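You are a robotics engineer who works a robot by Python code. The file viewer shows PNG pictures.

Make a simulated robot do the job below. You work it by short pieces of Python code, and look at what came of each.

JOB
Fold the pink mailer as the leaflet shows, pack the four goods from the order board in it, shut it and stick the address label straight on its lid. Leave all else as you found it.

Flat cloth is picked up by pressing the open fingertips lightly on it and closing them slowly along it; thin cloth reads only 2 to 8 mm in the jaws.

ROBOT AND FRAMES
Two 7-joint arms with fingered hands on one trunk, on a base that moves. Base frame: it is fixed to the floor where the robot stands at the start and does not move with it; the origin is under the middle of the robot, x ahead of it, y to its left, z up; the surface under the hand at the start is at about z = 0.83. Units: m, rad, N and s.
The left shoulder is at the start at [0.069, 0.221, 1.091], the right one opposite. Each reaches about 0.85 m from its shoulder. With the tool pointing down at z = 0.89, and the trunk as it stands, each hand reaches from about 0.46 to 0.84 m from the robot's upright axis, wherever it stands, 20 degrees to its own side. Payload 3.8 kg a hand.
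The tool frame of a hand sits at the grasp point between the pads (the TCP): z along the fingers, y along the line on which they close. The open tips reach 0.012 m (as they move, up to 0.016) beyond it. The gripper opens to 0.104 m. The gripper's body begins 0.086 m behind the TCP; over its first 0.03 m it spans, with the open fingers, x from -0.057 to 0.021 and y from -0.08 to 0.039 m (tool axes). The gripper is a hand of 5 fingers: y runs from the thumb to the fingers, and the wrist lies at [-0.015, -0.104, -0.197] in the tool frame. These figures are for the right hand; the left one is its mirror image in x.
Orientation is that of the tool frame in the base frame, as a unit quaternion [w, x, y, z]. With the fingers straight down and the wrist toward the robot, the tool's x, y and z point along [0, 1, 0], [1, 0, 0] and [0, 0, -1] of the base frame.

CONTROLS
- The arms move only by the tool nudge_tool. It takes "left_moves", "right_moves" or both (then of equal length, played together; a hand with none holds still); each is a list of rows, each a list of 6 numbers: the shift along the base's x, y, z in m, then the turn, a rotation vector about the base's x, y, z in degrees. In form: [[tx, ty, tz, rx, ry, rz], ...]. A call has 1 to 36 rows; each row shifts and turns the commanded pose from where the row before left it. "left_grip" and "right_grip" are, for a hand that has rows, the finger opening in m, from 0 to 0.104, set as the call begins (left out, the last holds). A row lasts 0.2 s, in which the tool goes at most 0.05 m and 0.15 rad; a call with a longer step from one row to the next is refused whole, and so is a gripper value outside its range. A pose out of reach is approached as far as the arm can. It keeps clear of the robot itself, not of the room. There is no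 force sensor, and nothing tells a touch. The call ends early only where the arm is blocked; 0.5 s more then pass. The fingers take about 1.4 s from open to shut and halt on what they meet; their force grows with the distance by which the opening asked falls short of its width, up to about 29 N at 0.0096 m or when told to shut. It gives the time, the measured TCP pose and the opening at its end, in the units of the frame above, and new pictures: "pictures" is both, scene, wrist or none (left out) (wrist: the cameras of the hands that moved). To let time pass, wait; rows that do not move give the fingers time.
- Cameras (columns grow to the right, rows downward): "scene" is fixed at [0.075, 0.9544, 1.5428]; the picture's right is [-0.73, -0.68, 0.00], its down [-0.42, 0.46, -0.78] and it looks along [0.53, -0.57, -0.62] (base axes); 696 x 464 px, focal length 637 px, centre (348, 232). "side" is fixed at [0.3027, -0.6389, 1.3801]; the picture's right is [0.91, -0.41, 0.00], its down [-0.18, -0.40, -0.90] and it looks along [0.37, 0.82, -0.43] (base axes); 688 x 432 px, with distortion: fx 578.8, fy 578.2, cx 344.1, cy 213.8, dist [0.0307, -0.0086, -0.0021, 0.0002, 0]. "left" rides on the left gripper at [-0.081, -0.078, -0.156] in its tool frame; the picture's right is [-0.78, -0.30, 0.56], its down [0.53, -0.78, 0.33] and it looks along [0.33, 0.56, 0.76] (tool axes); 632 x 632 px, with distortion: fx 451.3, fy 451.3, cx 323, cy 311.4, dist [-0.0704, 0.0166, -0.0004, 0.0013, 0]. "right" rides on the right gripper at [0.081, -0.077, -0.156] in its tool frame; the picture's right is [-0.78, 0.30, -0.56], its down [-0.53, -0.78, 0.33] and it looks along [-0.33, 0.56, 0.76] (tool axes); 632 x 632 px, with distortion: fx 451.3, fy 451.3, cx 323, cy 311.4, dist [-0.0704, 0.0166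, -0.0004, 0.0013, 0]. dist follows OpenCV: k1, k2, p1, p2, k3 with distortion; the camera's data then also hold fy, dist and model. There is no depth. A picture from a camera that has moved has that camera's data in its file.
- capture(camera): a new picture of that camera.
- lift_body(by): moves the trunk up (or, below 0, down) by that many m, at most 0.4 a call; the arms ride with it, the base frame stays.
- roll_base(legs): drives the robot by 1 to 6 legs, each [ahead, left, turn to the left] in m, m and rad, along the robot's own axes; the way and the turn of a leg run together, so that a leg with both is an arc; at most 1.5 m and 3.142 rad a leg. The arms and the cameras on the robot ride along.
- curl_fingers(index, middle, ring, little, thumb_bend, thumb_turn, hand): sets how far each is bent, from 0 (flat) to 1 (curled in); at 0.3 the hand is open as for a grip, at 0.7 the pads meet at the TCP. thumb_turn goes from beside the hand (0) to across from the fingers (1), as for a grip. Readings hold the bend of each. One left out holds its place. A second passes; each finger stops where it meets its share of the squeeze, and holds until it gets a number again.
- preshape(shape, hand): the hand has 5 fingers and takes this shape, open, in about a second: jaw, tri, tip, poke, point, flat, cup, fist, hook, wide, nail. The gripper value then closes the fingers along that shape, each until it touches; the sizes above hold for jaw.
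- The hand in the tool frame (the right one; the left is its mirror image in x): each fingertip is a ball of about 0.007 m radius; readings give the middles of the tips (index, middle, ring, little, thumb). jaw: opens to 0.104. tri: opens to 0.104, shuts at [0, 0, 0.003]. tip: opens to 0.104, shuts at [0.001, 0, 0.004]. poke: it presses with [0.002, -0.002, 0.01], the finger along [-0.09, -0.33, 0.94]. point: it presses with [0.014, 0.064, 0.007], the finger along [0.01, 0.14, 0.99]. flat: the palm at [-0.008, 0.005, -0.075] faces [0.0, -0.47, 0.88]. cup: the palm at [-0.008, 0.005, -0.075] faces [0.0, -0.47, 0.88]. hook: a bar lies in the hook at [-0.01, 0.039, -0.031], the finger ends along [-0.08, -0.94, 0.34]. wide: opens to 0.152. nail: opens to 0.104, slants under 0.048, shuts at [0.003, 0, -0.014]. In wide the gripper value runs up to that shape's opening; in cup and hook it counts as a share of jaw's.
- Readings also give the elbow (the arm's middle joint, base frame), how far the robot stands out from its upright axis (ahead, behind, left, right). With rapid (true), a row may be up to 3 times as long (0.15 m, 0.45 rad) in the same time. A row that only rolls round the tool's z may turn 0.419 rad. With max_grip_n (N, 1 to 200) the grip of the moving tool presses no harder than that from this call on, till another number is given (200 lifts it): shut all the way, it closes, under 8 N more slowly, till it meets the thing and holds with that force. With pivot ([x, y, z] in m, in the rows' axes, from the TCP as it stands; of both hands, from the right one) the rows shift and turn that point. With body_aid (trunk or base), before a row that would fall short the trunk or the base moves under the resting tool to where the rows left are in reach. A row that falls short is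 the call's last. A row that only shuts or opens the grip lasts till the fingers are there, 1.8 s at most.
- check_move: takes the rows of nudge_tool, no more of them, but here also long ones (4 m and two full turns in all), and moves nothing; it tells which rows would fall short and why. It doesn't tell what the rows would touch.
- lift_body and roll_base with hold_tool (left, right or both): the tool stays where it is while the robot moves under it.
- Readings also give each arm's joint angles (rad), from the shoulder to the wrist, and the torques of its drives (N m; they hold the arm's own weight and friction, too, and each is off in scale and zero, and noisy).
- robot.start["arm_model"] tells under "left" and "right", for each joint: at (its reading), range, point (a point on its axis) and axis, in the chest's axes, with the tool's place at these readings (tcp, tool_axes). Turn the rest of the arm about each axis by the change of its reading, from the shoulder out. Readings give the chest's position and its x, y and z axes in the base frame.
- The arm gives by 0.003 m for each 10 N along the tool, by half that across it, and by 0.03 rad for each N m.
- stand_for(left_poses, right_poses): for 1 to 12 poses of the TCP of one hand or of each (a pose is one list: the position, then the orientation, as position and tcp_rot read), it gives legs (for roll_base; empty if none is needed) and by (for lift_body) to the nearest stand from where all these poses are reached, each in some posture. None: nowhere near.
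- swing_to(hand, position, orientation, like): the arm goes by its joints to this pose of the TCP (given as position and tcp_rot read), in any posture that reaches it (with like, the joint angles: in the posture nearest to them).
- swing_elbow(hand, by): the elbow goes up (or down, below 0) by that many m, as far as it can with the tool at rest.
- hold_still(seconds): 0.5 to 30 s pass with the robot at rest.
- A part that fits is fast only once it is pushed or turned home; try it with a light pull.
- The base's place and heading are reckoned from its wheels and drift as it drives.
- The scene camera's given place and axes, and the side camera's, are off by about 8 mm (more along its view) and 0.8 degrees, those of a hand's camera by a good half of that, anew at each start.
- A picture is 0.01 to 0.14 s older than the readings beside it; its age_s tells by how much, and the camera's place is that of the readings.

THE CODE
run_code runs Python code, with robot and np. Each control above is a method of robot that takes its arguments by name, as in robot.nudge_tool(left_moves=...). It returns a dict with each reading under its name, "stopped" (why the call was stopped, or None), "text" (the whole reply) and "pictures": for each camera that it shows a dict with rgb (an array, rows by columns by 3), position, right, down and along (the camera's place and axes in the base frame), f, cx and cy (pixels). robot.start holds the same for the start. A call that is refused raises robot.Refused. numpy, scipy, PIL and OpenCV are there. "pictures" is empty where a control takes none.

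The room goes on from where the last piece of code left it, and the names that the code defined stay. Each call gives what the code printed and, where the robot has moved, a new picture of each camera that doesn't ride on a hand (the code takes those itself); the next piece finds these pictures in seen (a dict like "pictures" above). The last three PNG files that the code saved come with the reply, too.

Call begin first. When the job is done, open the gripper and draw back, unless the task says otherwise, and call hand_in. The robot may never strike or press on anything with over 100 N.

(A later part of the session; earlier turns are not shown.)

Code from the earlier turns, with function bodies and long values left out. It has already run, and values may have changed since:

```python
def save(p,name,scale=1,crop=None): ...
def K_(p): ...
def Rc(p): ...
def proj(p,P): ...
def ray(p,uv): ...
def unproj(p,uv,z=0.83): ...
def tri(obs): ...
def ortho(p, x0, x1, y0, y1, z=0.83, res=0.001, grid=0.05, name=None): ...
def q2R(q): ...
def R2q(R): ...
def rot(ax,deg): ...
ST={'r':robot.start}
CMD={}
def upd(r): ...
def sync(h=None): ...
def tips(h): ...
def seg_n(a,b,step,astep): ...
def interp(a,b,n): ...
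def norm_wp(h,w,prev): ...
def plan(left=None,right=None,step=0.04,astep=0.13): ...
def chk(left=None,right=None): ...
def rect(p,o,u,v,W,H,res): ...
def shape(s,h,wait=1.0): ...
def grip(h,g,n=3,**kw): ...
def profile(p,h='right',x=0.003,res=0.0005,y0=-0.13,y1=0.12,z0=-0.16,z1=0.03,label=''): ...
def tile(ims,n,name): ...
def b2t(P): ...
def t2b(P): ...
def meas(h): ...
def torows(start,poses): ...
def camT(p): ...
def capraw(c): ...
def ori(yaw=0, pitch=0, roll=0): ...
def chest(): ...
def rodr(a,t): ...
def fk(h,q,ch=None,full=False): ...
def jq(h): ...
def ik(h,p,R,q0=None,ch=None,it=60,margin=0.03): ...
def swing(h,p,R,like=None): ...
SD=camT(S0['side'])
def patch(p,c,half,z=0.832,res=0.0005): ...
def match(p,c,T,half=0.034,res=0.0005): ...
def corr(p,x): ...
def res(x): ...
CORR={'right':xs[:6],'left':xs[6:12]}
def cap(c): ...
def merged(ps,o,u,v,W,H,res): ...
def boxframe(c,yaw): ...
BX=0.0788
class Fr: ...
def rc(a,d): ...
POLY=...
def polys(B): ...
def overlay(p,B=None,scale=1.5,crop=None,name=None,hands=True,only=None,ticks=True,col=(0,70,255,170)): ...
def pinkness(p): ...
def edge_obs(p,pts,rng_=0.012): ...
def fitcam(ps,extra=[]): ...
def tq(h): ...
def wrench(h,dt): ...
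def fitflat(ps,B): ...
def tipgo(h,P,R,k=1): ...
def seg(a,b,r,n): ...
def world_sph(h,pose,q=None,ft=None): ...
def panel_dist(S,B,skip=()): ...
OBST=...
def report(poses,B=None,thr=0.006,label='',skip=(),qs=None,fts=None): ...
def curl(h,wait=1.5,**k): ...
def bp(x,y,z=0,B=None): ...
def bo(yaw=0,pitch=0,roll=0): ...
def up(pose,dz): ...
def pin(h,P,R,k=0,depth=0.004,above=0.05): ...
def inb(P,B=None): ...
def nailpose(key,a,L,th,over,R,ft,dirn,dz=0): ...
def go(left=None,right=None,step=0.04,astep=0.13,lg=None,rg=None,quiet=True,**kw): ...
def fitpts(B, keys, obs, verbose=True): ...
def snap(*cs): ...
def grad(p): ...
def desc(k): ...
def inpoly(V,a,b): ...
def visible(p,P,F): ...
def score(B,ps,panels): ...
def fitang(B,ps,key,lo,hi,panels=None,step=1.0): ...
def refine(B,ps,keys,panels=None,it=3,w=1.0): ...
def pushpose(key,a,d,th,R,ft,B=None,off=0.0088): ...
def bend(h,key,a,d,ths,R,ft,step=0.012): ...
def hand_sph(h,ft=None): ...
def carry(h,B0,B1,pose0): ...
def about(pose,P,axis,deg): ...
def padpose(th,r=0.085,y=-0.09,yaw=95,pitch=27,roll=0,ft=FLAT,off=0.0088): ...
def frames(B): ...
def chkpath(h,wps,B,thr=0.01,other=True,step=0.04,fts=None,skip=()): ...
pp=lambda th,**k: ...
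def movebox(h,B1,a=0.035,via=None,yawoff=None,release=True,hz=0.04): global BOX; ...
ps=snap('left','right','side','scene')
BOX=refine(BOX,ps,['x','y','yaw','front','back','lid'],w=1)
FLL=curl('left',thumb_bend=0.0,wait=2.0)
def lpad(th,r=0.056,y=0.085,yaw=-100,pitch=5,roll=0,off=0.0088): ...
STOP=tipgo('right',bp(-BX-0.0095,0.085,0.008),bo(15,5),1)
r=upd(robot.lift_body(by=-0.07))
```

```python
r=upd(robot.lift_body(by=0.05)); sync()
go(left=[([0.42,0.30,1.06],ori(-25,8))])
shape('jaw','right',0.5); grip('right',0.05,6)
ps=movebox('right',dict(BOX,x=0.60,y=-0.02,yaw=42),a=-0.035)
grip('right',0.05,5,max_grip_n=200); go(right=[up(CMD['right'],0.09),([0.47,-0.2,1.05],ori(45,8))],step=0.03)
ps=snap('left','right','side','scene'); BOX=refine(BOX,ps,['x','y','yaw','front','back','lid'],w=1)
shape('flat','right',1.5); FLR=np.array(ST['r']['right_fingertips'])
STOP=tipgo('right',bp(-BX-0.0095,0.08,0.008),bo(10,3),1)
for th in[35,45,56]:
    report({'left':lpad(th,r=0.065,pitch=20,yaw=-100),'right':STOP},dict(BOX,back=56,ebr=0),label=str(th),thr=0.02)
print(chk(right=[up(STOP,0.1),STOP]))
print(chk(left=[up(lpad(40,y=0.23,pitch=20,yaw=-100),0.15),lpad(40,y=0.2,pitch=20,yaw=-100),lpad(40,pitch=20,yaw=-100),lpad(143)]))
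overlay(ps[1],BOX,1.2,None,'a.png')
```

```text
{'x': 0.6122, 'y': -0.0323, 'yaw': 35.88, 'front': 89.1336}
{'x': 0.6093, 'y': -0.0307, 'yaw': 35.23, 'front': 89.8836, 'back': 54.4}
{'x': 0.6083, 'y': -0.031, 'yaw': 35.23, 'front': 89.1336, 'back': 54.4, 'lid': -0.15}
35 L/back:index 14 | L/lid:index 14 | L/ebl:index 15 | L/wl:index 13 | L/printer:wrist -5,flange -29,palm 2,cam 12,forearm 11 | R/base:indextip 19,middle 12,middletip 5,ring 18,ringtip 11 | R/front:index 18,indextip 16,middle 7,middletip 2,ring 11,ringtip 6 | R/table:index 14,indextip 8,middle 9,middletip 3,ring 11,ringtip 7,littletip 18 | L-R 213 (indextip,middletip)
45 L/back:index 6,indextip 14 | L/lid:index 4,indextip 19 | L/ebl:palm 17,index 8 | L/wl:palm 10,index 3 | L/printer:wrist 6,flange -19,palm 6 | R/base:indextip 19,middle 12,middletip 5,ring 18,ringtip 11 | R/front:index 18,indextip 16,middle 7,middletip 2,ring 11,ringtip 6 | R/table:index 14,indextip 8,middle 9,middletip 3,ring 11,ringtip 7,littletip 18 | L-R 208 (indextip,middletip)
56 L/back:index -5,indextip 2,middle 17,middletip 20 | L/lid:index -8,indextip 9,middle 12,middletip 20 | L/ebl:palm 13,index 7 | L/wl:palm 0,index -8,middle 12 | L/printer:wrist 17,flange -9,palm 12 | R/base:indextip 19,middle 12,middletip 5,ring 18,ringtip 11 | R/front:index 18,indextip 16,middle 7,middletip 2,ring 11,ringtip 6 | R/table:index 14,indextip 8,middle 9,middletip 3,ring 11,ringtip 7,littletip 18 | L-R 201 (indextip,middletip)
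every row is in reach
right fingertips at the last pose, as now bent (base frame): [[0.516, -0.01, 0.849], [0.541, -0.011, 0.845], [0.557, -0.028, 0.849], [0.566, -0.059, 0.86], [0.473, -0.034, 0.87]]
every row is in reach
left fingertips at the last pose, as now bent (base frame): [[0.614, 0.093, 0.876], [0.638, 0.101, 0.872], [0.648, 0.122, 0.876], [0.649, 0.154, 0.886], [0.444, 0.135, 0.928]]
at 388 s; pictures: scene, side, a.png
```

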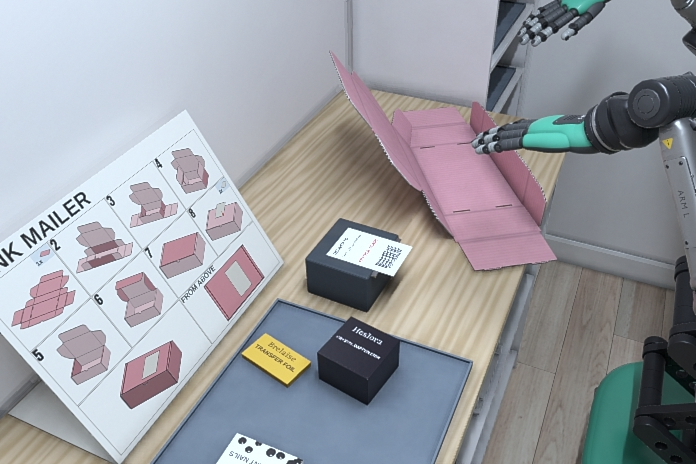

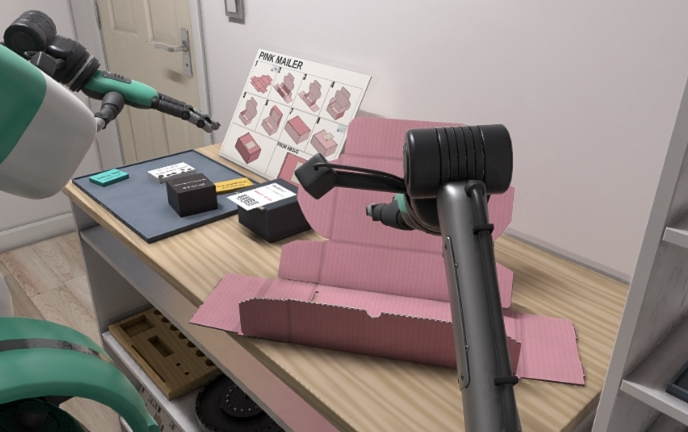

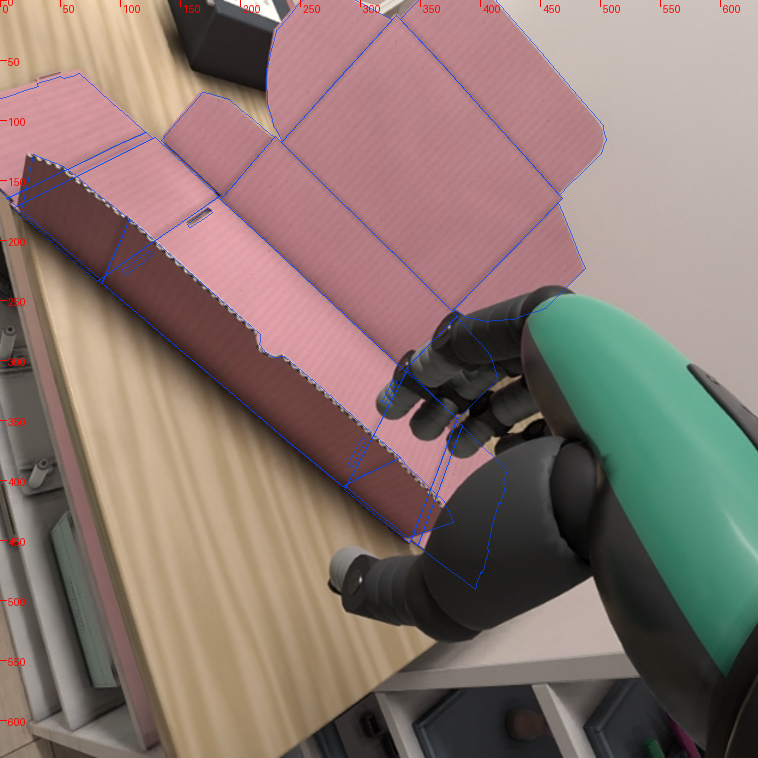

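```python
sc=ps[3]; sd=ps[2]
overlay(sc,None,6,(295,205,425,320),'a.png'); overlay(corr(SD,CORR['side']),None,6,(215,170,335,250),'b.png')
print(unproj(sc,[(307,292),(365,311)],0.833),unproj(sd,[(270,242),(315,227)],0.833))
```

```text
[[0.7379 0.4021 0.833 ]
 [0.6345 0.4031 0.833 ]] [[0.6305 0.2953 0.833 ]
 [0.7367 0.2869 0.833 ]]
at 388 s; pictures: a.png, b.png
```

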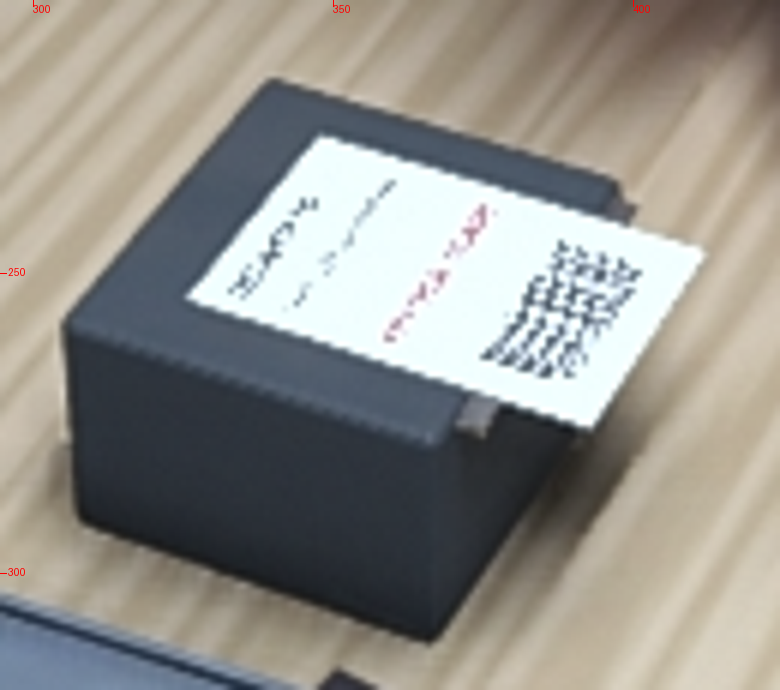

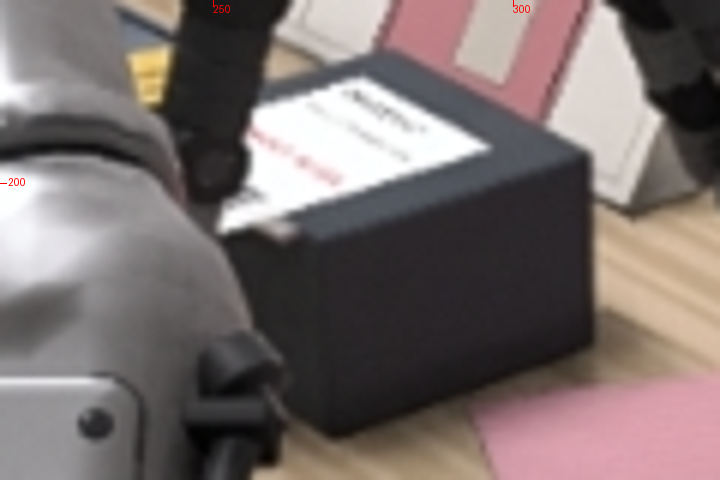

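```python
sd0=corr(SD,CORR['side'])
px=lambda u,v,o,s:(o[0]+(u+.5)/s-.5,o[1]+(v+.5)/s-.5)
A=(295,205);Bo=(215,170)
print(tri([(sc,px(319,134,A,6)),(sd0,px(490,147,Bo,6))])); print(tri([(sc,px(185,297,A,6)),(sd0,px(366,76,Bo,6))]))
zl=tri([(sc,px(319,134,A,6)),(sd0,px(490,147,Bo,6))])[0][2]
print(unproj(sc,[px(707,254,A,6),px(592,430,A,6)],zl))
OBST['printer']=([0.625,0.283,0.83],[0.742,0.406,zl+0.002]); OBST['label']=([0.585,0.303,zl-0.01],[0.72,0.385,zl+0.003])
def clear(h,pose,B,ft=None,ign=(),q=None):
    S,N=world_sph(h,pose,q,ft); D=panel_dist(S,B) if B else {}
    for k,(lo,hi) in OBST.items(): D[k]=np.linalg.norm(np.maximum(0,np.maximum(np.array(lo)-S[:,:3],S[:,:3]-np.array(hi))),axis=1)-S[:,3]
    N=np.array(N); out={}
    for k,d in D.items():
        m=np.array([not any((k==a or a=='*') and n in b for a,b in ign) for n in N]); 
        if m.any(): i=np.where(m)[0][d[m].argmin()]; out[k]=(d[i],N[i])
    return out
best=[]
for yaw in(-90,-95,-100,-105):
  for pitch in(0,6,12,18):
    for roll in(0,-20,-40):
      for r_ in(0.06,0.07):
        for th in(38,45):
          c=clear('left',lpad(th,r=r_,y=0.092,yaw=yaw,pitch=pitch,roll=roll),dict(BOX,back=55),FLL)
          pr_=min(c['printer'][0],c['label'][0],c['table'][0]+0.01); pn=min(v[0] for k,v in c.items() if k in POLY)
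          best.append((min(pr_-0.01,pn),yaw,pitch,roll,r_,th,round(pr_,3),round(pn,3)))
for b in sorted(best,reverse=True)[:10]: print(b)
```

```text
(array([0.7073, 0.3075, 0.9088]), [array([0.2, 0.2]), array([ 0.2, -0.2])])
(array([0.711 , 0.3827, 0.9082]), [array([-0.1, -0.1]), array([-0.1,  0.1])])
[[0.5929 0.3125 0.9088]
 [0.5949 0.3883 0.9088]]
(np.float64(0.007667057704100163), -105, 0, -20, 0.07, 45, np.float64(0.021), np.float64(0.008))
(np.float64(0.005956364055489122), -105, 0, -20, 0.06, 45, np.float64(0.017), np.float64(0.006))
(np.float64(0.0037859512225580684), -100, 0, -20, 0.07, 45, np.float64(0.021), np.float64(0.004))
(np.float64(0.003752187399014305), -105, 6, 0, 0.07, 38, np.float64(0.021), np.float64(0.004))
(np.float64(0.0036225910473478683), -105, 0, -20, 0.07, 38, np.float64(0.014), np.float64(0.016))
(np.float64(0.003115566814175146), -100, 0, -20, 0.07, 38, np.float64(0.013), np.float64(0.012))
(np.float64(0.0029740398416298382), -95, 0, -20, 0.07, 38, np.float64(0.013), np.float64(0.007))
(np.float64(0.0020752575739470328), -100, 0, -20, 0.06, 45, np.float64(0.016), np.float64(0.002))
(np.float64(0.0016924281084118899), -90, 0, -20, 0.07, 38, np.float64(0.013), np.float64(0.002))
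(np.float64(0.0012799803320128582), -105, 6, 0, 0.06, 38, np.float64(0.017), np.float64(0.001))
at 388 s; pictures: none, as the robot has not moved
```

```python
def pathmin(h,wps,B,ft=None,ign=(),step=0.015,thr=0.012,start=None):
    old=CMD[h]
    if start is not None: CMD[h]=start
    P=plan(**{h:wps},step=step,astep=0.12)[h]; CMD[h]=old; q=jq(h); worst={}
    o='left' if h=='right' else 'right'; So,No=world_sph(o,meas(o),jq(o))
    for i,pose in enumerate(P):
        q,e=ik(h,*pose,q0=q); c=clear(h,pose,B,ft,ign,q)
        S,N=world_sph(h,pose,q,ft); D=np.linalg.norm(S[:,None,:3]-So[None,:,:3],axis=2)-S[:,None,3]-So[None,:,3]; a,b=np.unravel_index(D.argmin(),D.shape); c['other']=(D.min()-0.015,N[a]+'/'+No[b])
        if e>0.002: c['IK']=(-e,'')
        for k,(d,n) in c.items():
            if d<thr and (k not in worst or d<worst[k][0]): worst[k]=(d,n,i)
    print(h,len(P),'steps;',{k:'%.0f %s @%d'%(d*1000,n,i) for k,(d,n,i) in worst.items()})
    return min([v[0] for v in worst.values()]+[thr])
lp=lambda th,r=0.07,y=0.09: lpad(th,r=r,y=y,yaw=-105,pitch=-2,roll=-20)
E=lp(43); fd=E[1]@np.array([0,0.88,0.47]); exb=rot('z',BOX['yaw'])[:,0]
E1=(E[0]-fd*0.06+exb*0.01,E[1]); E0=(E[0]-fd*0.15+exb*0.01,E[1])
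pathmin('left',[up(E0,0.08),E0,E1,E],BOX,thr=0.02)
pathmin('right',[(STOP[0]-exb*0.03+[0,0,0.12],STOP[1]),(STOP[0]-exb*0.02+[0,0,0.003],STOP[1])],BOX,thr=0.02)
for th in(60,70,80,90,110,130,143): report({'left':lp(th,r=0.07 if th<85 else 0.062),'right':STOP},dict(BOX,back=th,ebr=0),label=str(th),thr=0.006)
print(chk(left=[up(E0,0.08),E0,E,lp(90),lp(143)]))
```

```text
left 32 steps; {'IK': '-25  @14', 'wl': '8 palm @31', 'printer': '7 littletip @22', 'label': '16 littletip @20', 'lid': '8 index @31', 'back': '13 index @31', 'table': '19 ringtip @31'}
right 20 steps; {'IK': '-14  @14', 'table': '6 middletip @19'}
60 L/back:index 1,indextip 2 | L/lid:index -1,indextip 5 | L/wl:palm 2,index 0 | R/base:middletip 5 | R/front:middletip 2 | R/table:middletip 3 | L-R 201 (indextip,middletip)
70 L/back:index 2,indextip 2 | L/lid:index 2,indextip 5 | R/base:middletip 5 | R/front:middletip 2 | R/table:middletip 3 | L-R 193 (indextip,middletip)
80 L/back:index 3,indextip 2 | L/lid:index 3,indextip 5 | R/base:middletip 5 | R/front:middletip 2 | R/table:middletip 3 | L-R 183 (indextip,middletip)
90 L/back:index 4,indextip 2 | R/base:middletip 5 | R/front:middletip 2 | R/table:middletip 3 | L-R 170 (indextip,middletip)
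110 L/back:indextip 2 | R/base:middletip 5 | R/front:middletip 2 | R/table:middletip 3 | L-R 149 (indextip,middletip)
130 L/back:indextip 2,middletip 6 | R/base:middletip 5 | R/front:middletip 2 | R/table:middletip 3 | L-R 128 (indextip,middletip)
143 L/back:indextip 2,middletip 1 | R/base:middletip 5 | R/front:middletip 2 | R/table:middletip 3 | L-R 115 (indextip,middletip)
left hand would fall short: row 2, 3, 4 (row 2: joint 6 at its end (1 is at the shoulder); short by 0.02 m and 0.087 rad; another posture of the arm reaches the last pose; with body_aid the robot looks for a place from which the rows are in reach)
left fingertips at the last pose, as now bent (base frame): [[0.603, 0.087, 0.885], [0.625, 0.092, 0.872], [0.637, 0.112, 0.869], [0.644, 0.144, 0.873], [0.465, 0.156, 0.983]]
at 388 s; pictures: scene, side
```

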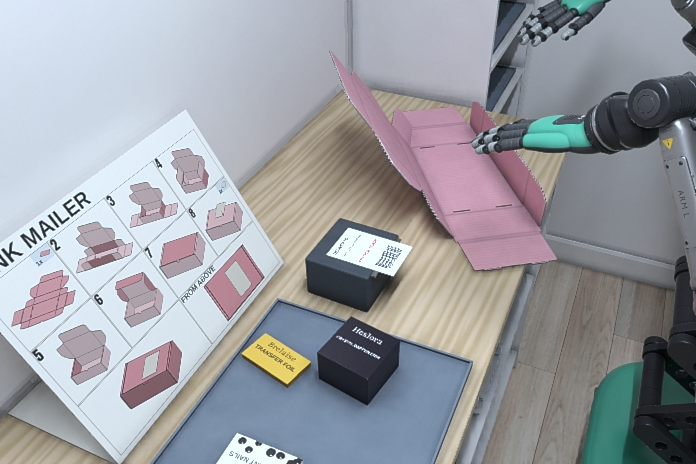

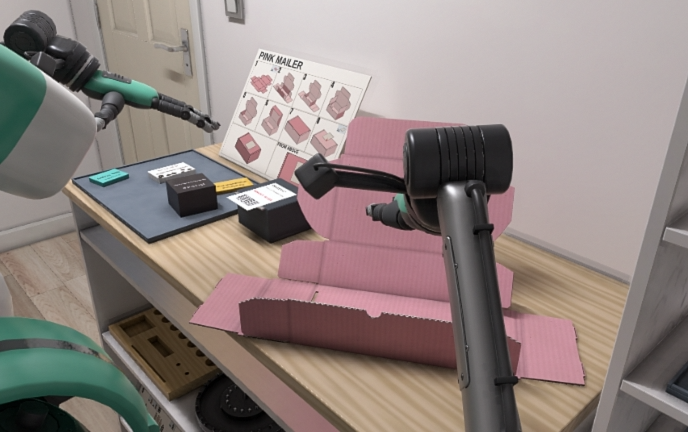

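```python
shape('jaw','right',0.5); grip('right',0.05,6)
ps=movebox('right',dict(BOX,x=0.597,y=-0.08,yaw=62),a=-0.035,yawoff=8,via=[dict(BOX,x=0.60,y=-0.045,yaw=50)])
grip('right',0.05,5,max_grip_n=200); go(right=[up(CMD['right'],0.09),([0.47,-0.27,1.02],ori(55,8))],step=0.03)
ps=snap('left','right','side','scene'); BOX=refine(BOX,ps,['x','y','yaw','front','back','lid'],w=1)
shape('flat','right',1.5); FLR=np.array(ST['r']['right_fingertips'])
STOP=tipgo('right',bp(-BX-0.0095,0.08,0.008),bo(5,3),1)
lp=lambda th,r=0.07,y=0.09: lpad(th,r=r,y=y,yaw=-105,pitch=8,roll=-8)
E=lp(40); fd=E[1]@np.array([0,0.88,0.47]); exb=rot('z',BOX['yaw'])[:,0]
E1=(E[0]-fd*0.06+exb*0.01,E[1]); E0=(E[0]-fd*0.14+exb*0.01,E[1])
pathmin('left',[up(E0,0.08),E0,E1,E],BOX,thr=0.02)
pathmin('right',[(STOP[0]-exb*0.03+[0,0,0.12],STOP[1]),(STOP[0]-exb*0.02+[0,0,0.003],STOP[1])],BOX,thr=0.02)
for th in(60,70,80,90,110,130,143): report({'left':lp(th,r=0.07 if th<85 else 0.062),'right':STOP},dict(BOX,back=th,ebr=0),label=str(th),thr=0.006)
print(chk(left=[up(E0,0.08),E0,E,lp(90),lp(143)])); print(chk(right=[up(STOP,0.1),STOP]))
overlay(ps[1],BOX,1.2,None,'a.png')
```

```text
{'x': 0.603, 'y': -0.0779, 'yaw': 57.23, 'front': 88.1436}
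{'x': 0.6029, 'y': -0.0798, 'yaw': 57.23, 'front': 89.6436, 'back': 53.2}
{'x': 0.602, 'y': -0.0801, 'yaw': 57.0482, 'front': 87.8027, 'back': 54.4, 'lid': -0.15}
left 25 steps; {'wl': '8 index @24', 'lid': '8 index @24', 'back': '13 index @24'}
right 16 steps; {'table': '6 middletip @15'}
60 L/back:index 0,indextip 2 | L/lid:index -5,indextip 5 | L/wl:palm -3,index -6 | R/base:middletip 5 | R/front:middletip 2 | R/table:middletip 3 | L-R 201 (indextip,middletip)
70 L/back:index 1,indextip 2 | L/lid:index -0,indextip 5 | L/wl:index 1 | R/base:middletip 5 | R/front:middletip 2 | R/table:middletip 3 | L-R 193 (indextip,middletip)
80 L/back:index 2,indextip 2 | L/lid:index 2,indextip 5 | R/base:middletip 5 | R/front:middletip 2 | R/table:middletip 3 | L-R 183 (indextip,middletip)
90 L/back:index 3,indextip 2 | L/lid:index 6 | R/base:middletip 5 | R/front:middletip 2 | R/table:middletip 3 | L-R 170 (indextip,middletip)
110 L/back:index 5,indextip 2 | R/base:middletip 5 | R/front:middletip 2 | R/table:middletip 3 | L-R 149 (indextip,middletip)
130 L/back:indextip 2 | R/base:middletip 5 | R/front:middletip 2 | R/table:middletip 3 | L-R 128 (indextip,middletip)
143 L/back:indextip 2 | R/base:middletip 5 | R/front:middletip 2 | R/table:middletip 3 | L-R 115 (indextip,middletip)
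every row is in reach
left fingertips at the last pose, as now bent (base frame): [[0.588, 0.013, 0.885], [0.609, 0.027, 0.878], [0.612, 0.05, 0.878], [0.604, 0.082, 0.884], [0.415, 0.011, 0.942]]
every row is in reach
right fingertips at the last pose, as now bent (base frame): [[0.541, -0.108, 0.849], [0.565, -0.102, 0.845], [0.586, -0.114, 0.849], [0.603, -0.143, 0.857], [0.505, -0.144, 0.87]]
at 409 s; pictures: scene, side, a.png
```

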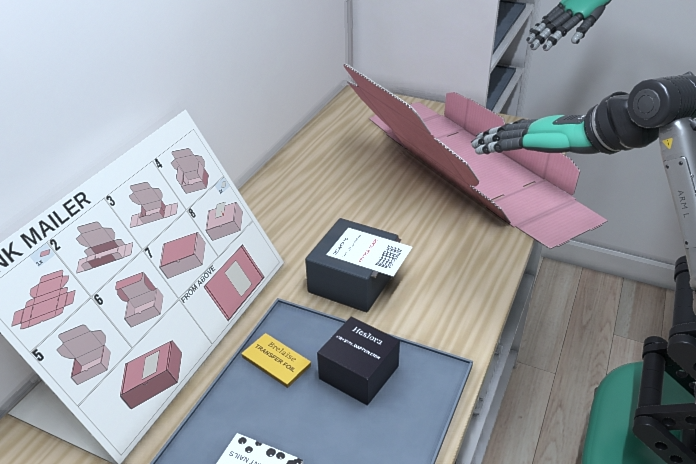

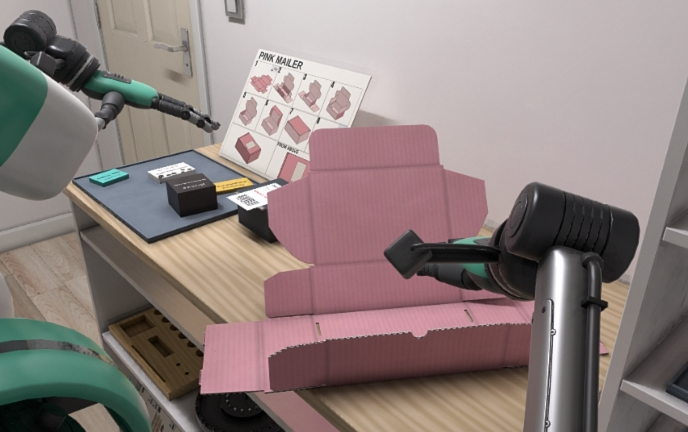

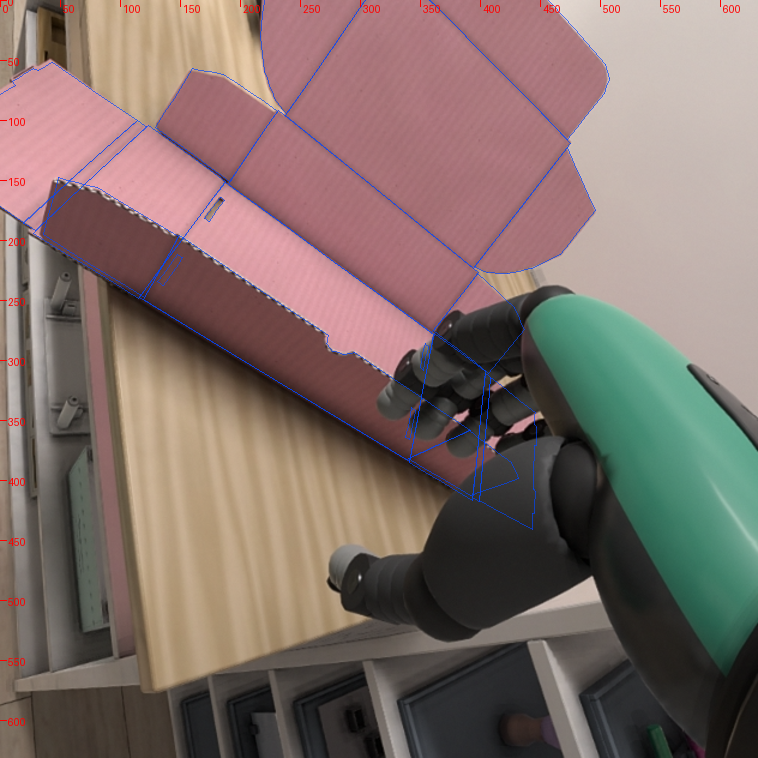

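```python
go(right=[(STOP[0]-exb*0.03+[0,0,0.12],STOP[1]),(STOP[0]-exb*0.02+[0,0,0.01],STOP[1])]); go(right=[STOP],step=0.008)
go(left=[up(E0,0.08),E0]); go(left=[E1,E],step=0.02); t0=tq('left')
for th,r_ in[(52,0.07),(65,0.068),(78,0.064),(90,0.060),(103,0.058),(116,0.058)]:
    go(left=[lp(th,r=r_)],step=0.007); print(th,inb(tips('left')[0]),inb(tips('right')[1]),np.round(wrench('left',tq('left')-t0),1))
    if th==90: pm=snap('right','side')
ps=snap('left','right','side','scene')
B2=fitang(BOX,ps,'back',85,125); B2=refine(B2,ps,['x','y','yaw','front','back','lid','tuck'],w=2)
tile([overlay(pm[0],dict(BOX,back=85),1.2),overlay(ps[1],B2,1.2)],2,'a.png'); overlay(ps[3],B2,2.5,(330,0,660,280),'b.png')
```

```text
52 [0.1291 0.0908 0.0512] [-0.0882  0.0817  0.0095] [-4.2  3.5  1.5]
65 [0.1173 0.0912 0.0569] [-0.0883  0.0817  0.0094] [-1.5  1.8  0.6]
78 [0.1026 0.0906 0.0608] [-0.0884  0.0811  0.0093] [-2.2  5.3  2. ]
90 [0.0911 0.0903 0.0608] [-0.0891  0.0814  0.009 ] [-3.2  8.1  3.3]
103 [0.08   0.0895 0.0601] [-0.0882  0.0838  0.0102] [-4.2 10.8  4.2]
116 [0.0663 0.089  0.0587] [-0.0887  0.0817  0.0095] [-2.8 11.4  4.1]
back = 107.0 score 25.62 next [(99.0, 10.48)]
{'x': 0.5996, 'y': -0.0781, 'yaw': 56.5482, 'front': 93.9118, 'back': 107.0, 'lid': -0.15, 'tuck': 2.5909}
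at 421 s; pictures: scene, side, a.png, b.png
```

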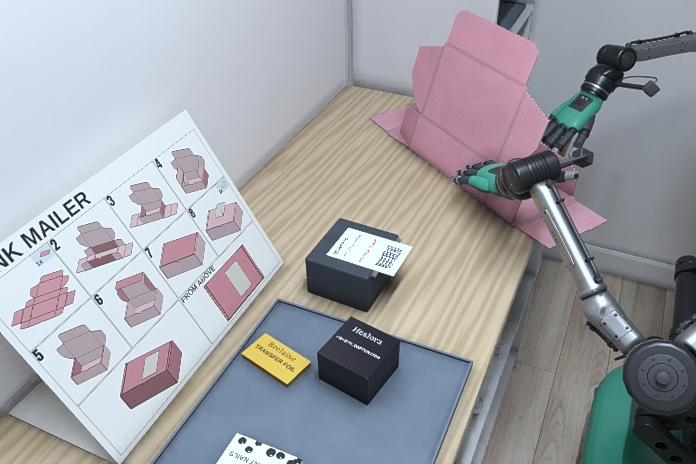

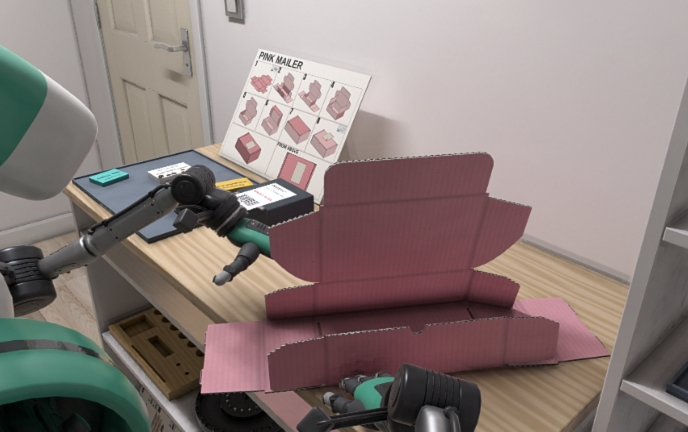

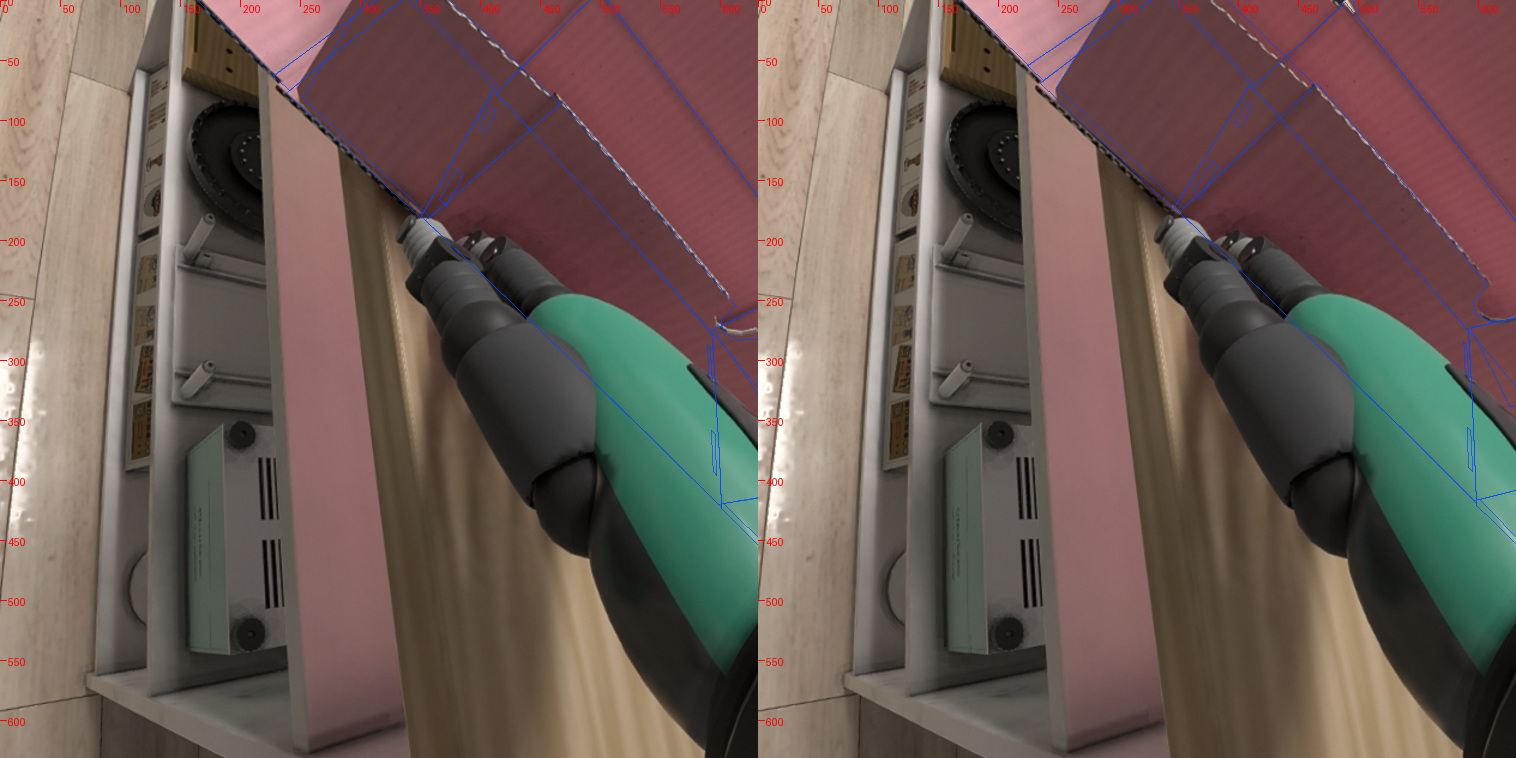

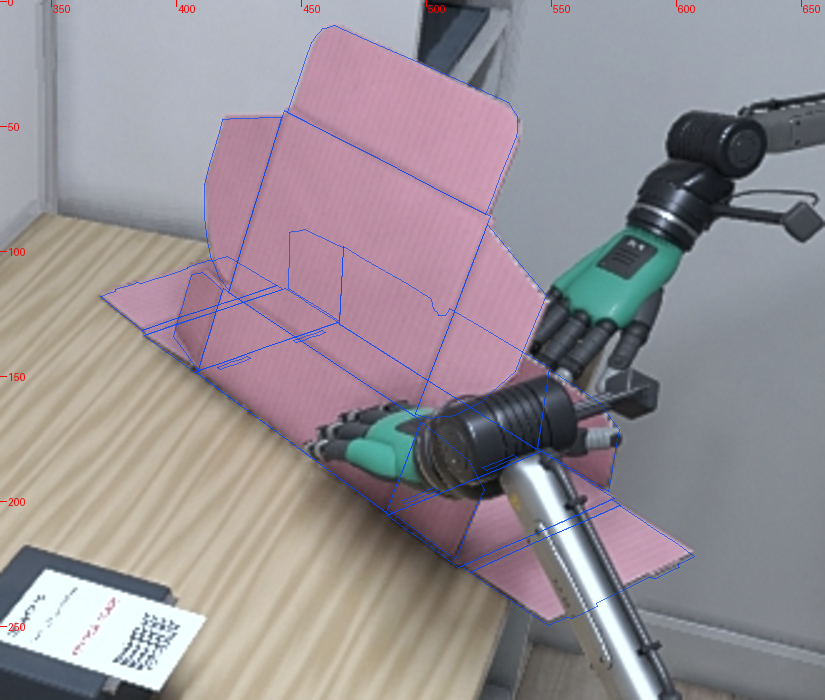

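```python
BOX.update({k:B2[k] for k in('x','y','yaw')})
for th,r_ in[(126,0.062),(136,0.065),(143,0.066)]:
    go(left=[lp(th,r=r_)],step=0.006); print(th,inb(tips('left')[0]),inb(tips('right')[1]),np.round(wrench('left',tq('left')-t0),1))
ps=snap('left','side','scene')
B2=fitang(B2,ps,'back',120,150); B2=refine(B2,ps,['x','y','yaw','back','lid','tuck'],w=1)
overlay(ps[1],B2,2.2,(180,180,650,432),'a.png'); overlay(ps[2],B2,2.5,(330,0,660,280),'b.png')
```

```text
126 [0.0575 0.0863 0.0589] [-0.0893  0.0794  0.0101] [-2.3 12.2  5. ]
136 [0.0464 0.0883 0.0513] [-0.0887  0.0792  0.013 ] [-2.4 13.6  4. ]
143 [0.0391 0.0891 0.0487] [-0.09    0.0784  0.0129] [-0.7 12.8  4.4]
back = 130.0 score 22.50 next [(143.0, 20.82)]
{'x': 0.5996, 'y': -0.0764, 'yaw': 57.7482, 'back': 130.0, 'lid': -0.15, 'tuck': 0.3955}
at 424 s; pictures: scene, side, a.png, b.png
```

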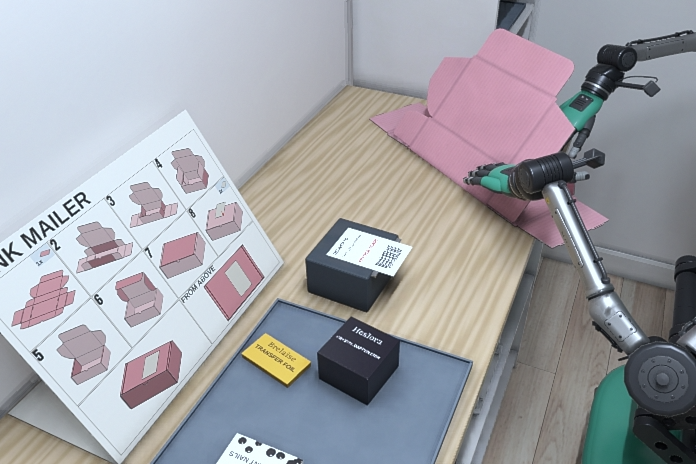

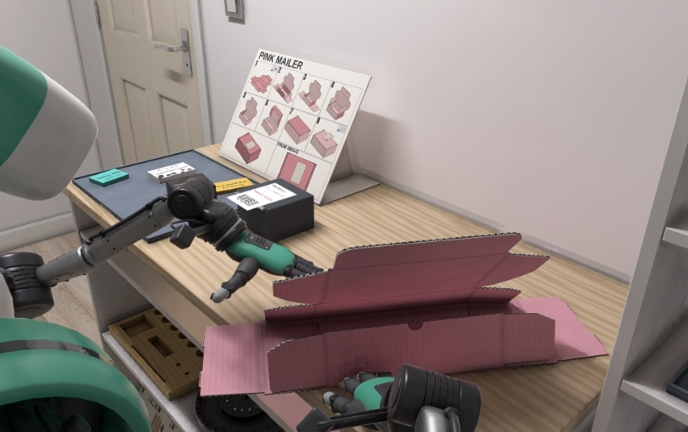

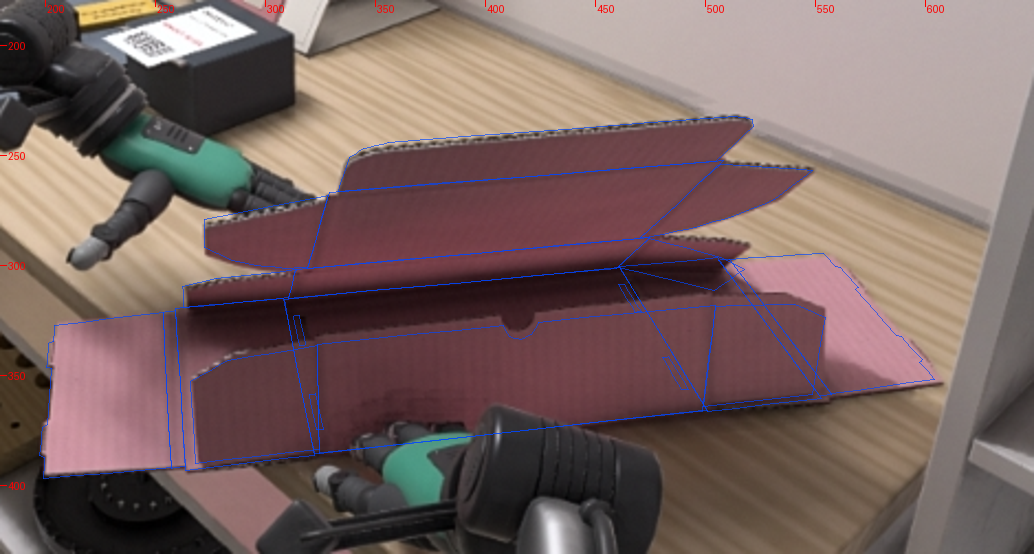

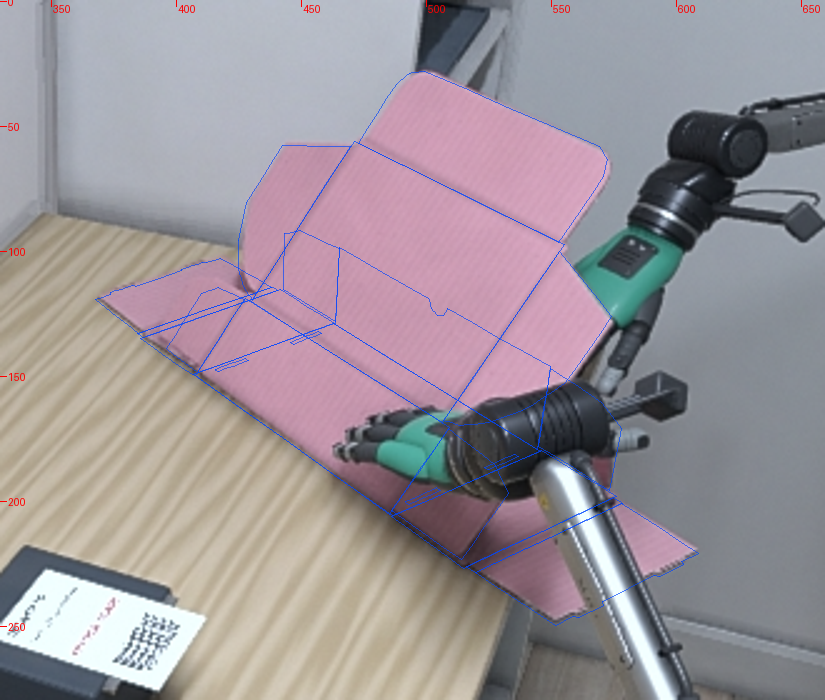

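```python
go(right=[up(CMD['right'],-0.004)],step=0.003)
for th,r_ in[(149,0.067),(154,0.067)]:
    go(left=[lp(th,r=r_)],step=0.005); print(th,inb(tips('left')[0]),inb(tips('right')[1]),np.round(wrench('left',tq('left')-t0),1))
ps=snap('left','side','scene')
B2=fitang(B2,ps[1:],'back',125,150,panels=['lid','wl','wr','tuck'])
overlay(ps[1],B2,2.2,(180,180,650,432),'a.png')
go(left=[lp(t,r=0.065) for t in(140,125,110,95,80,68)],step=0.012); upd(robot.hold_still(seconds=1))
ps=snap('left','right','side','scene')
BOX=fitang(B2,ps,'back',70,105); BOX=refine(BOX,ps,['x','y','yaw','front','back','lid','tuck','ebr'],w=2)
overlay(ps[2],BOX,2,(180,80,650,432),'b.png')
```

```text
149 [0.0346 0.0859 0.0439] [-0.0901  0.0781  0.009 ] [ 0.5 13.3  4.4]
left at [0.4817 0.0659 0.8369] err mm [0.3 2.9 4.6] rot err [-0.7 -0.5  1.4] gap 0.1731
154 [0.0341 0.0877 0.0448] [-0.0912  0.0771  0.0093] [-0.1 14.9  6.7]
back = 137.0 score 14.84 next [(144.0, 13.54)]
back = 103.0 score 22.12 next [(78.0, 8.95)]
{'x': 0.6028, 'y': -0.0764, 'yaw': 58.1118, 'front': 89.1118, 'back': 103.0, 'lid': -0.15, 'tuck': 3.8864, 'ebr': 5.9909}
at 431 s; pictures: scene, side, a.png, b.png
```

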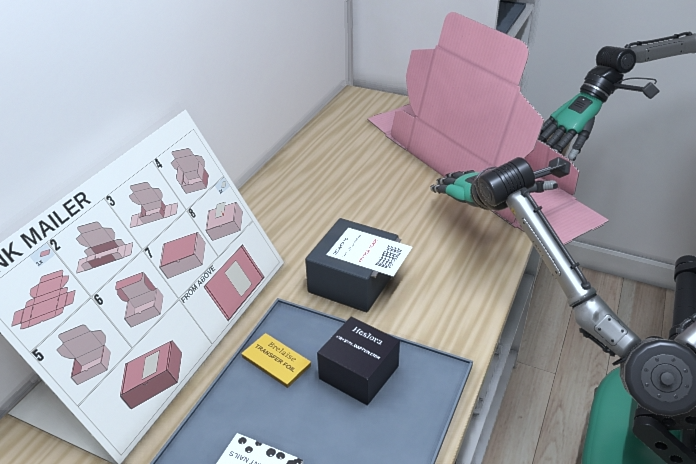

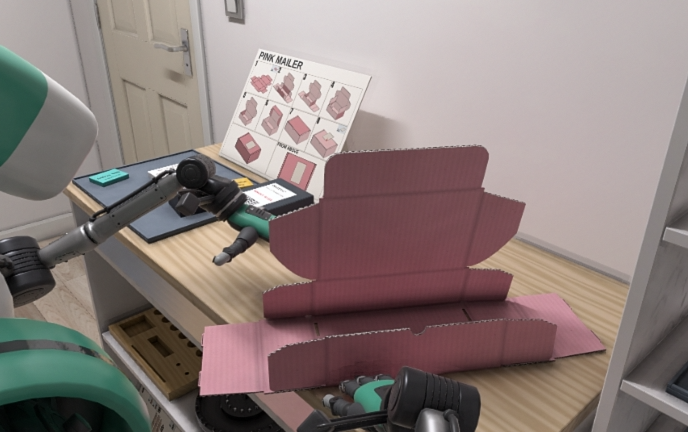

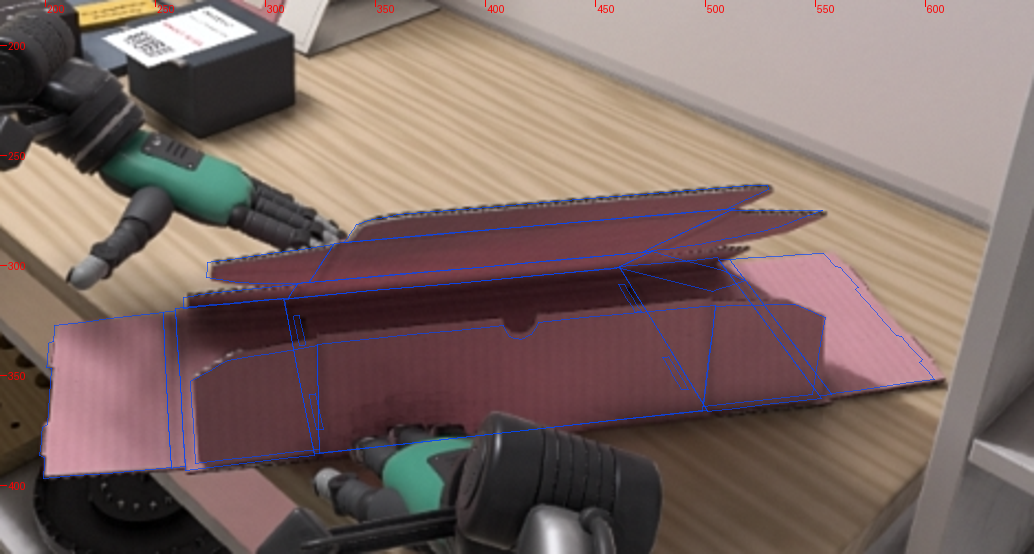

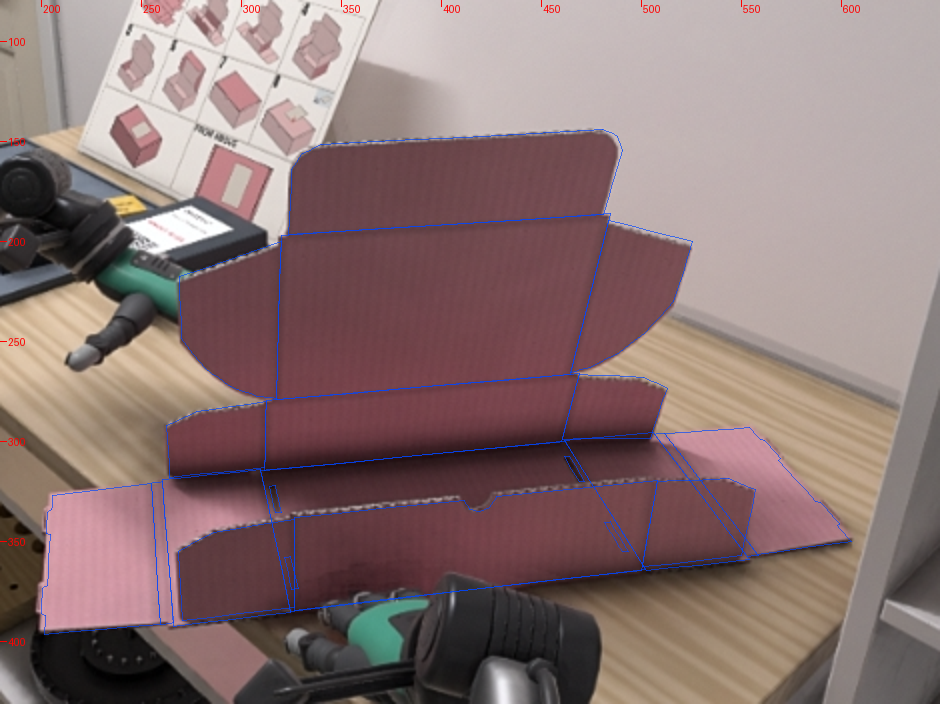

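```python
for t in(5,15,30):
    upd(robot.hold_still(seconds=t)); ps=snap('side','scene'); BOX=fitang(BOX,ps,'back',85,110,step=0.5)
```

```text
back = 103.0 score 22.21 next [(86.5, 6.38)]
back = 103.0 score 22.26 next [(86.5, 6.36)]
back = 103.0 score 22.20 next [(86.5, 6.39)]
at 481 s; pictures: scene, side
```

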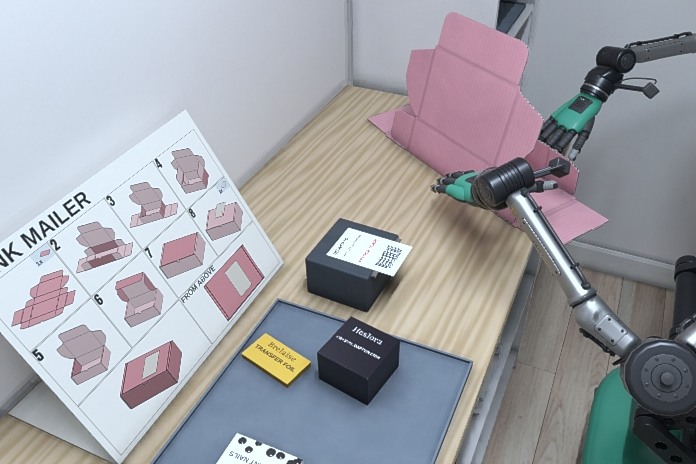

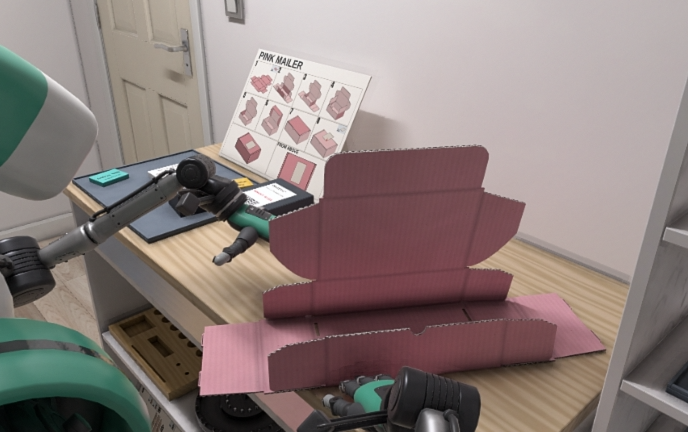

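```python
BOX.update(lid=0,tuck=2)
a=CMD['left']; fd=a[1]@np.array([0,0.88,0.47])
go(left=[(a[0]-fd*0.15,a[1]),(a[0]-fd*0.15+[0,0,0.10],a[1])])
a=CMD['right']; go(right=[(a[0]-exb*0.03+[0,0,0.02],a[1]),(a[0]-exb*0.03+[0,0,0.16],a[1])])
shape('jaw','right',0.5); grip('right',0.05,6)
FLL=curl('left',thumb_bend=0.7,wait=1.5)
def lidpush(th,s=0.06,y=0.08,off=0.0088):
    R=bo(-55,5); f=frames(dict(BOX,back=th))['lid']; return (f.P(y,s,off)-R@FLL[1],R)
f=frames(BOX)['front']; G=(f.P(-0.06,0.04,-0.001),bo(8,0))
pathmin('right',[up(G,0.085),G],BOX,thr=0.02)
for th in(115,103,90,75,60): report({'left':lidpush(th),'right':G},dict(BOX,back=min(th,103)),label=str(th),thr=0.01)
W=lidpush(115); W0=(W[0]+rot('z',BOX['yaw'])@np.array([-0.03,0.13,0.02]),W[1])
pathmin('left',[W0,W],BOX,thr=0.02); print(chk(left=[W0,W,lidpush(60)]))
```

```text
right 20 steps; {'shelf': '3 wrist @13'}
115 L/wl:littletip 9 | R/shelf:wrist 3 | L-R 79 (thumbtip,cam)
103 L/lid:middle 3,middletip 2,ring -7,ringtip -1 | L/wl:palm 5,ring -5,ringtip 10,little -8,littletip 5 | R/shelf:wrist 3 | L-R 88 (thumbtip,cam)
90 L/lid:middle 4,middletip 2,ring -5,ringtip -2 | L/wl:ring -2,ringtip 10,little -8,littletip 3 | R/shelf:wrist 3 | L-R 107 (thumbtip,cam)
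75 L/lid:middle 6,middletip 2,ring -7,ringtip -3,littletip 10 | L/wl:ring 1,ringtip 9,little -5,littletip -1 | R/shelf:wrist 3 | L-R 134 (thumbtip,palm)
60 L/lid:middle 7,middletip 2,ring -4,ringtip -5,littletip 9 | L/wl:ring 4,ringtip 9,little -4,littletip -6 | R/shelf:wrist 3 | L-R 139 (thumbtip,palm)
left 28 steps; {'IK': '-45  @12', 'wl': '9 littletip @27', 'lid': '16 littletip @27'}
left hand would fall short: row 1, 2, 3 (row 1: joint 4 at its end (1 is at the shoulder); short by 0.04 m and 0.14 rad; another posture of the arm reaches the last pose; with body_aid the robot looks for a place from which the rows are in reach)
left fingertips at the last pose, as now bent (base frame): [[0.622, 0.097, 0.963], [0.623, 0.122, 0.959], [0.607, 0.139, 0.963], [0.578, 0.151, 0.973], [0.569, -0.012, 0.992]]
at 491 s; pictures: scene, side
```

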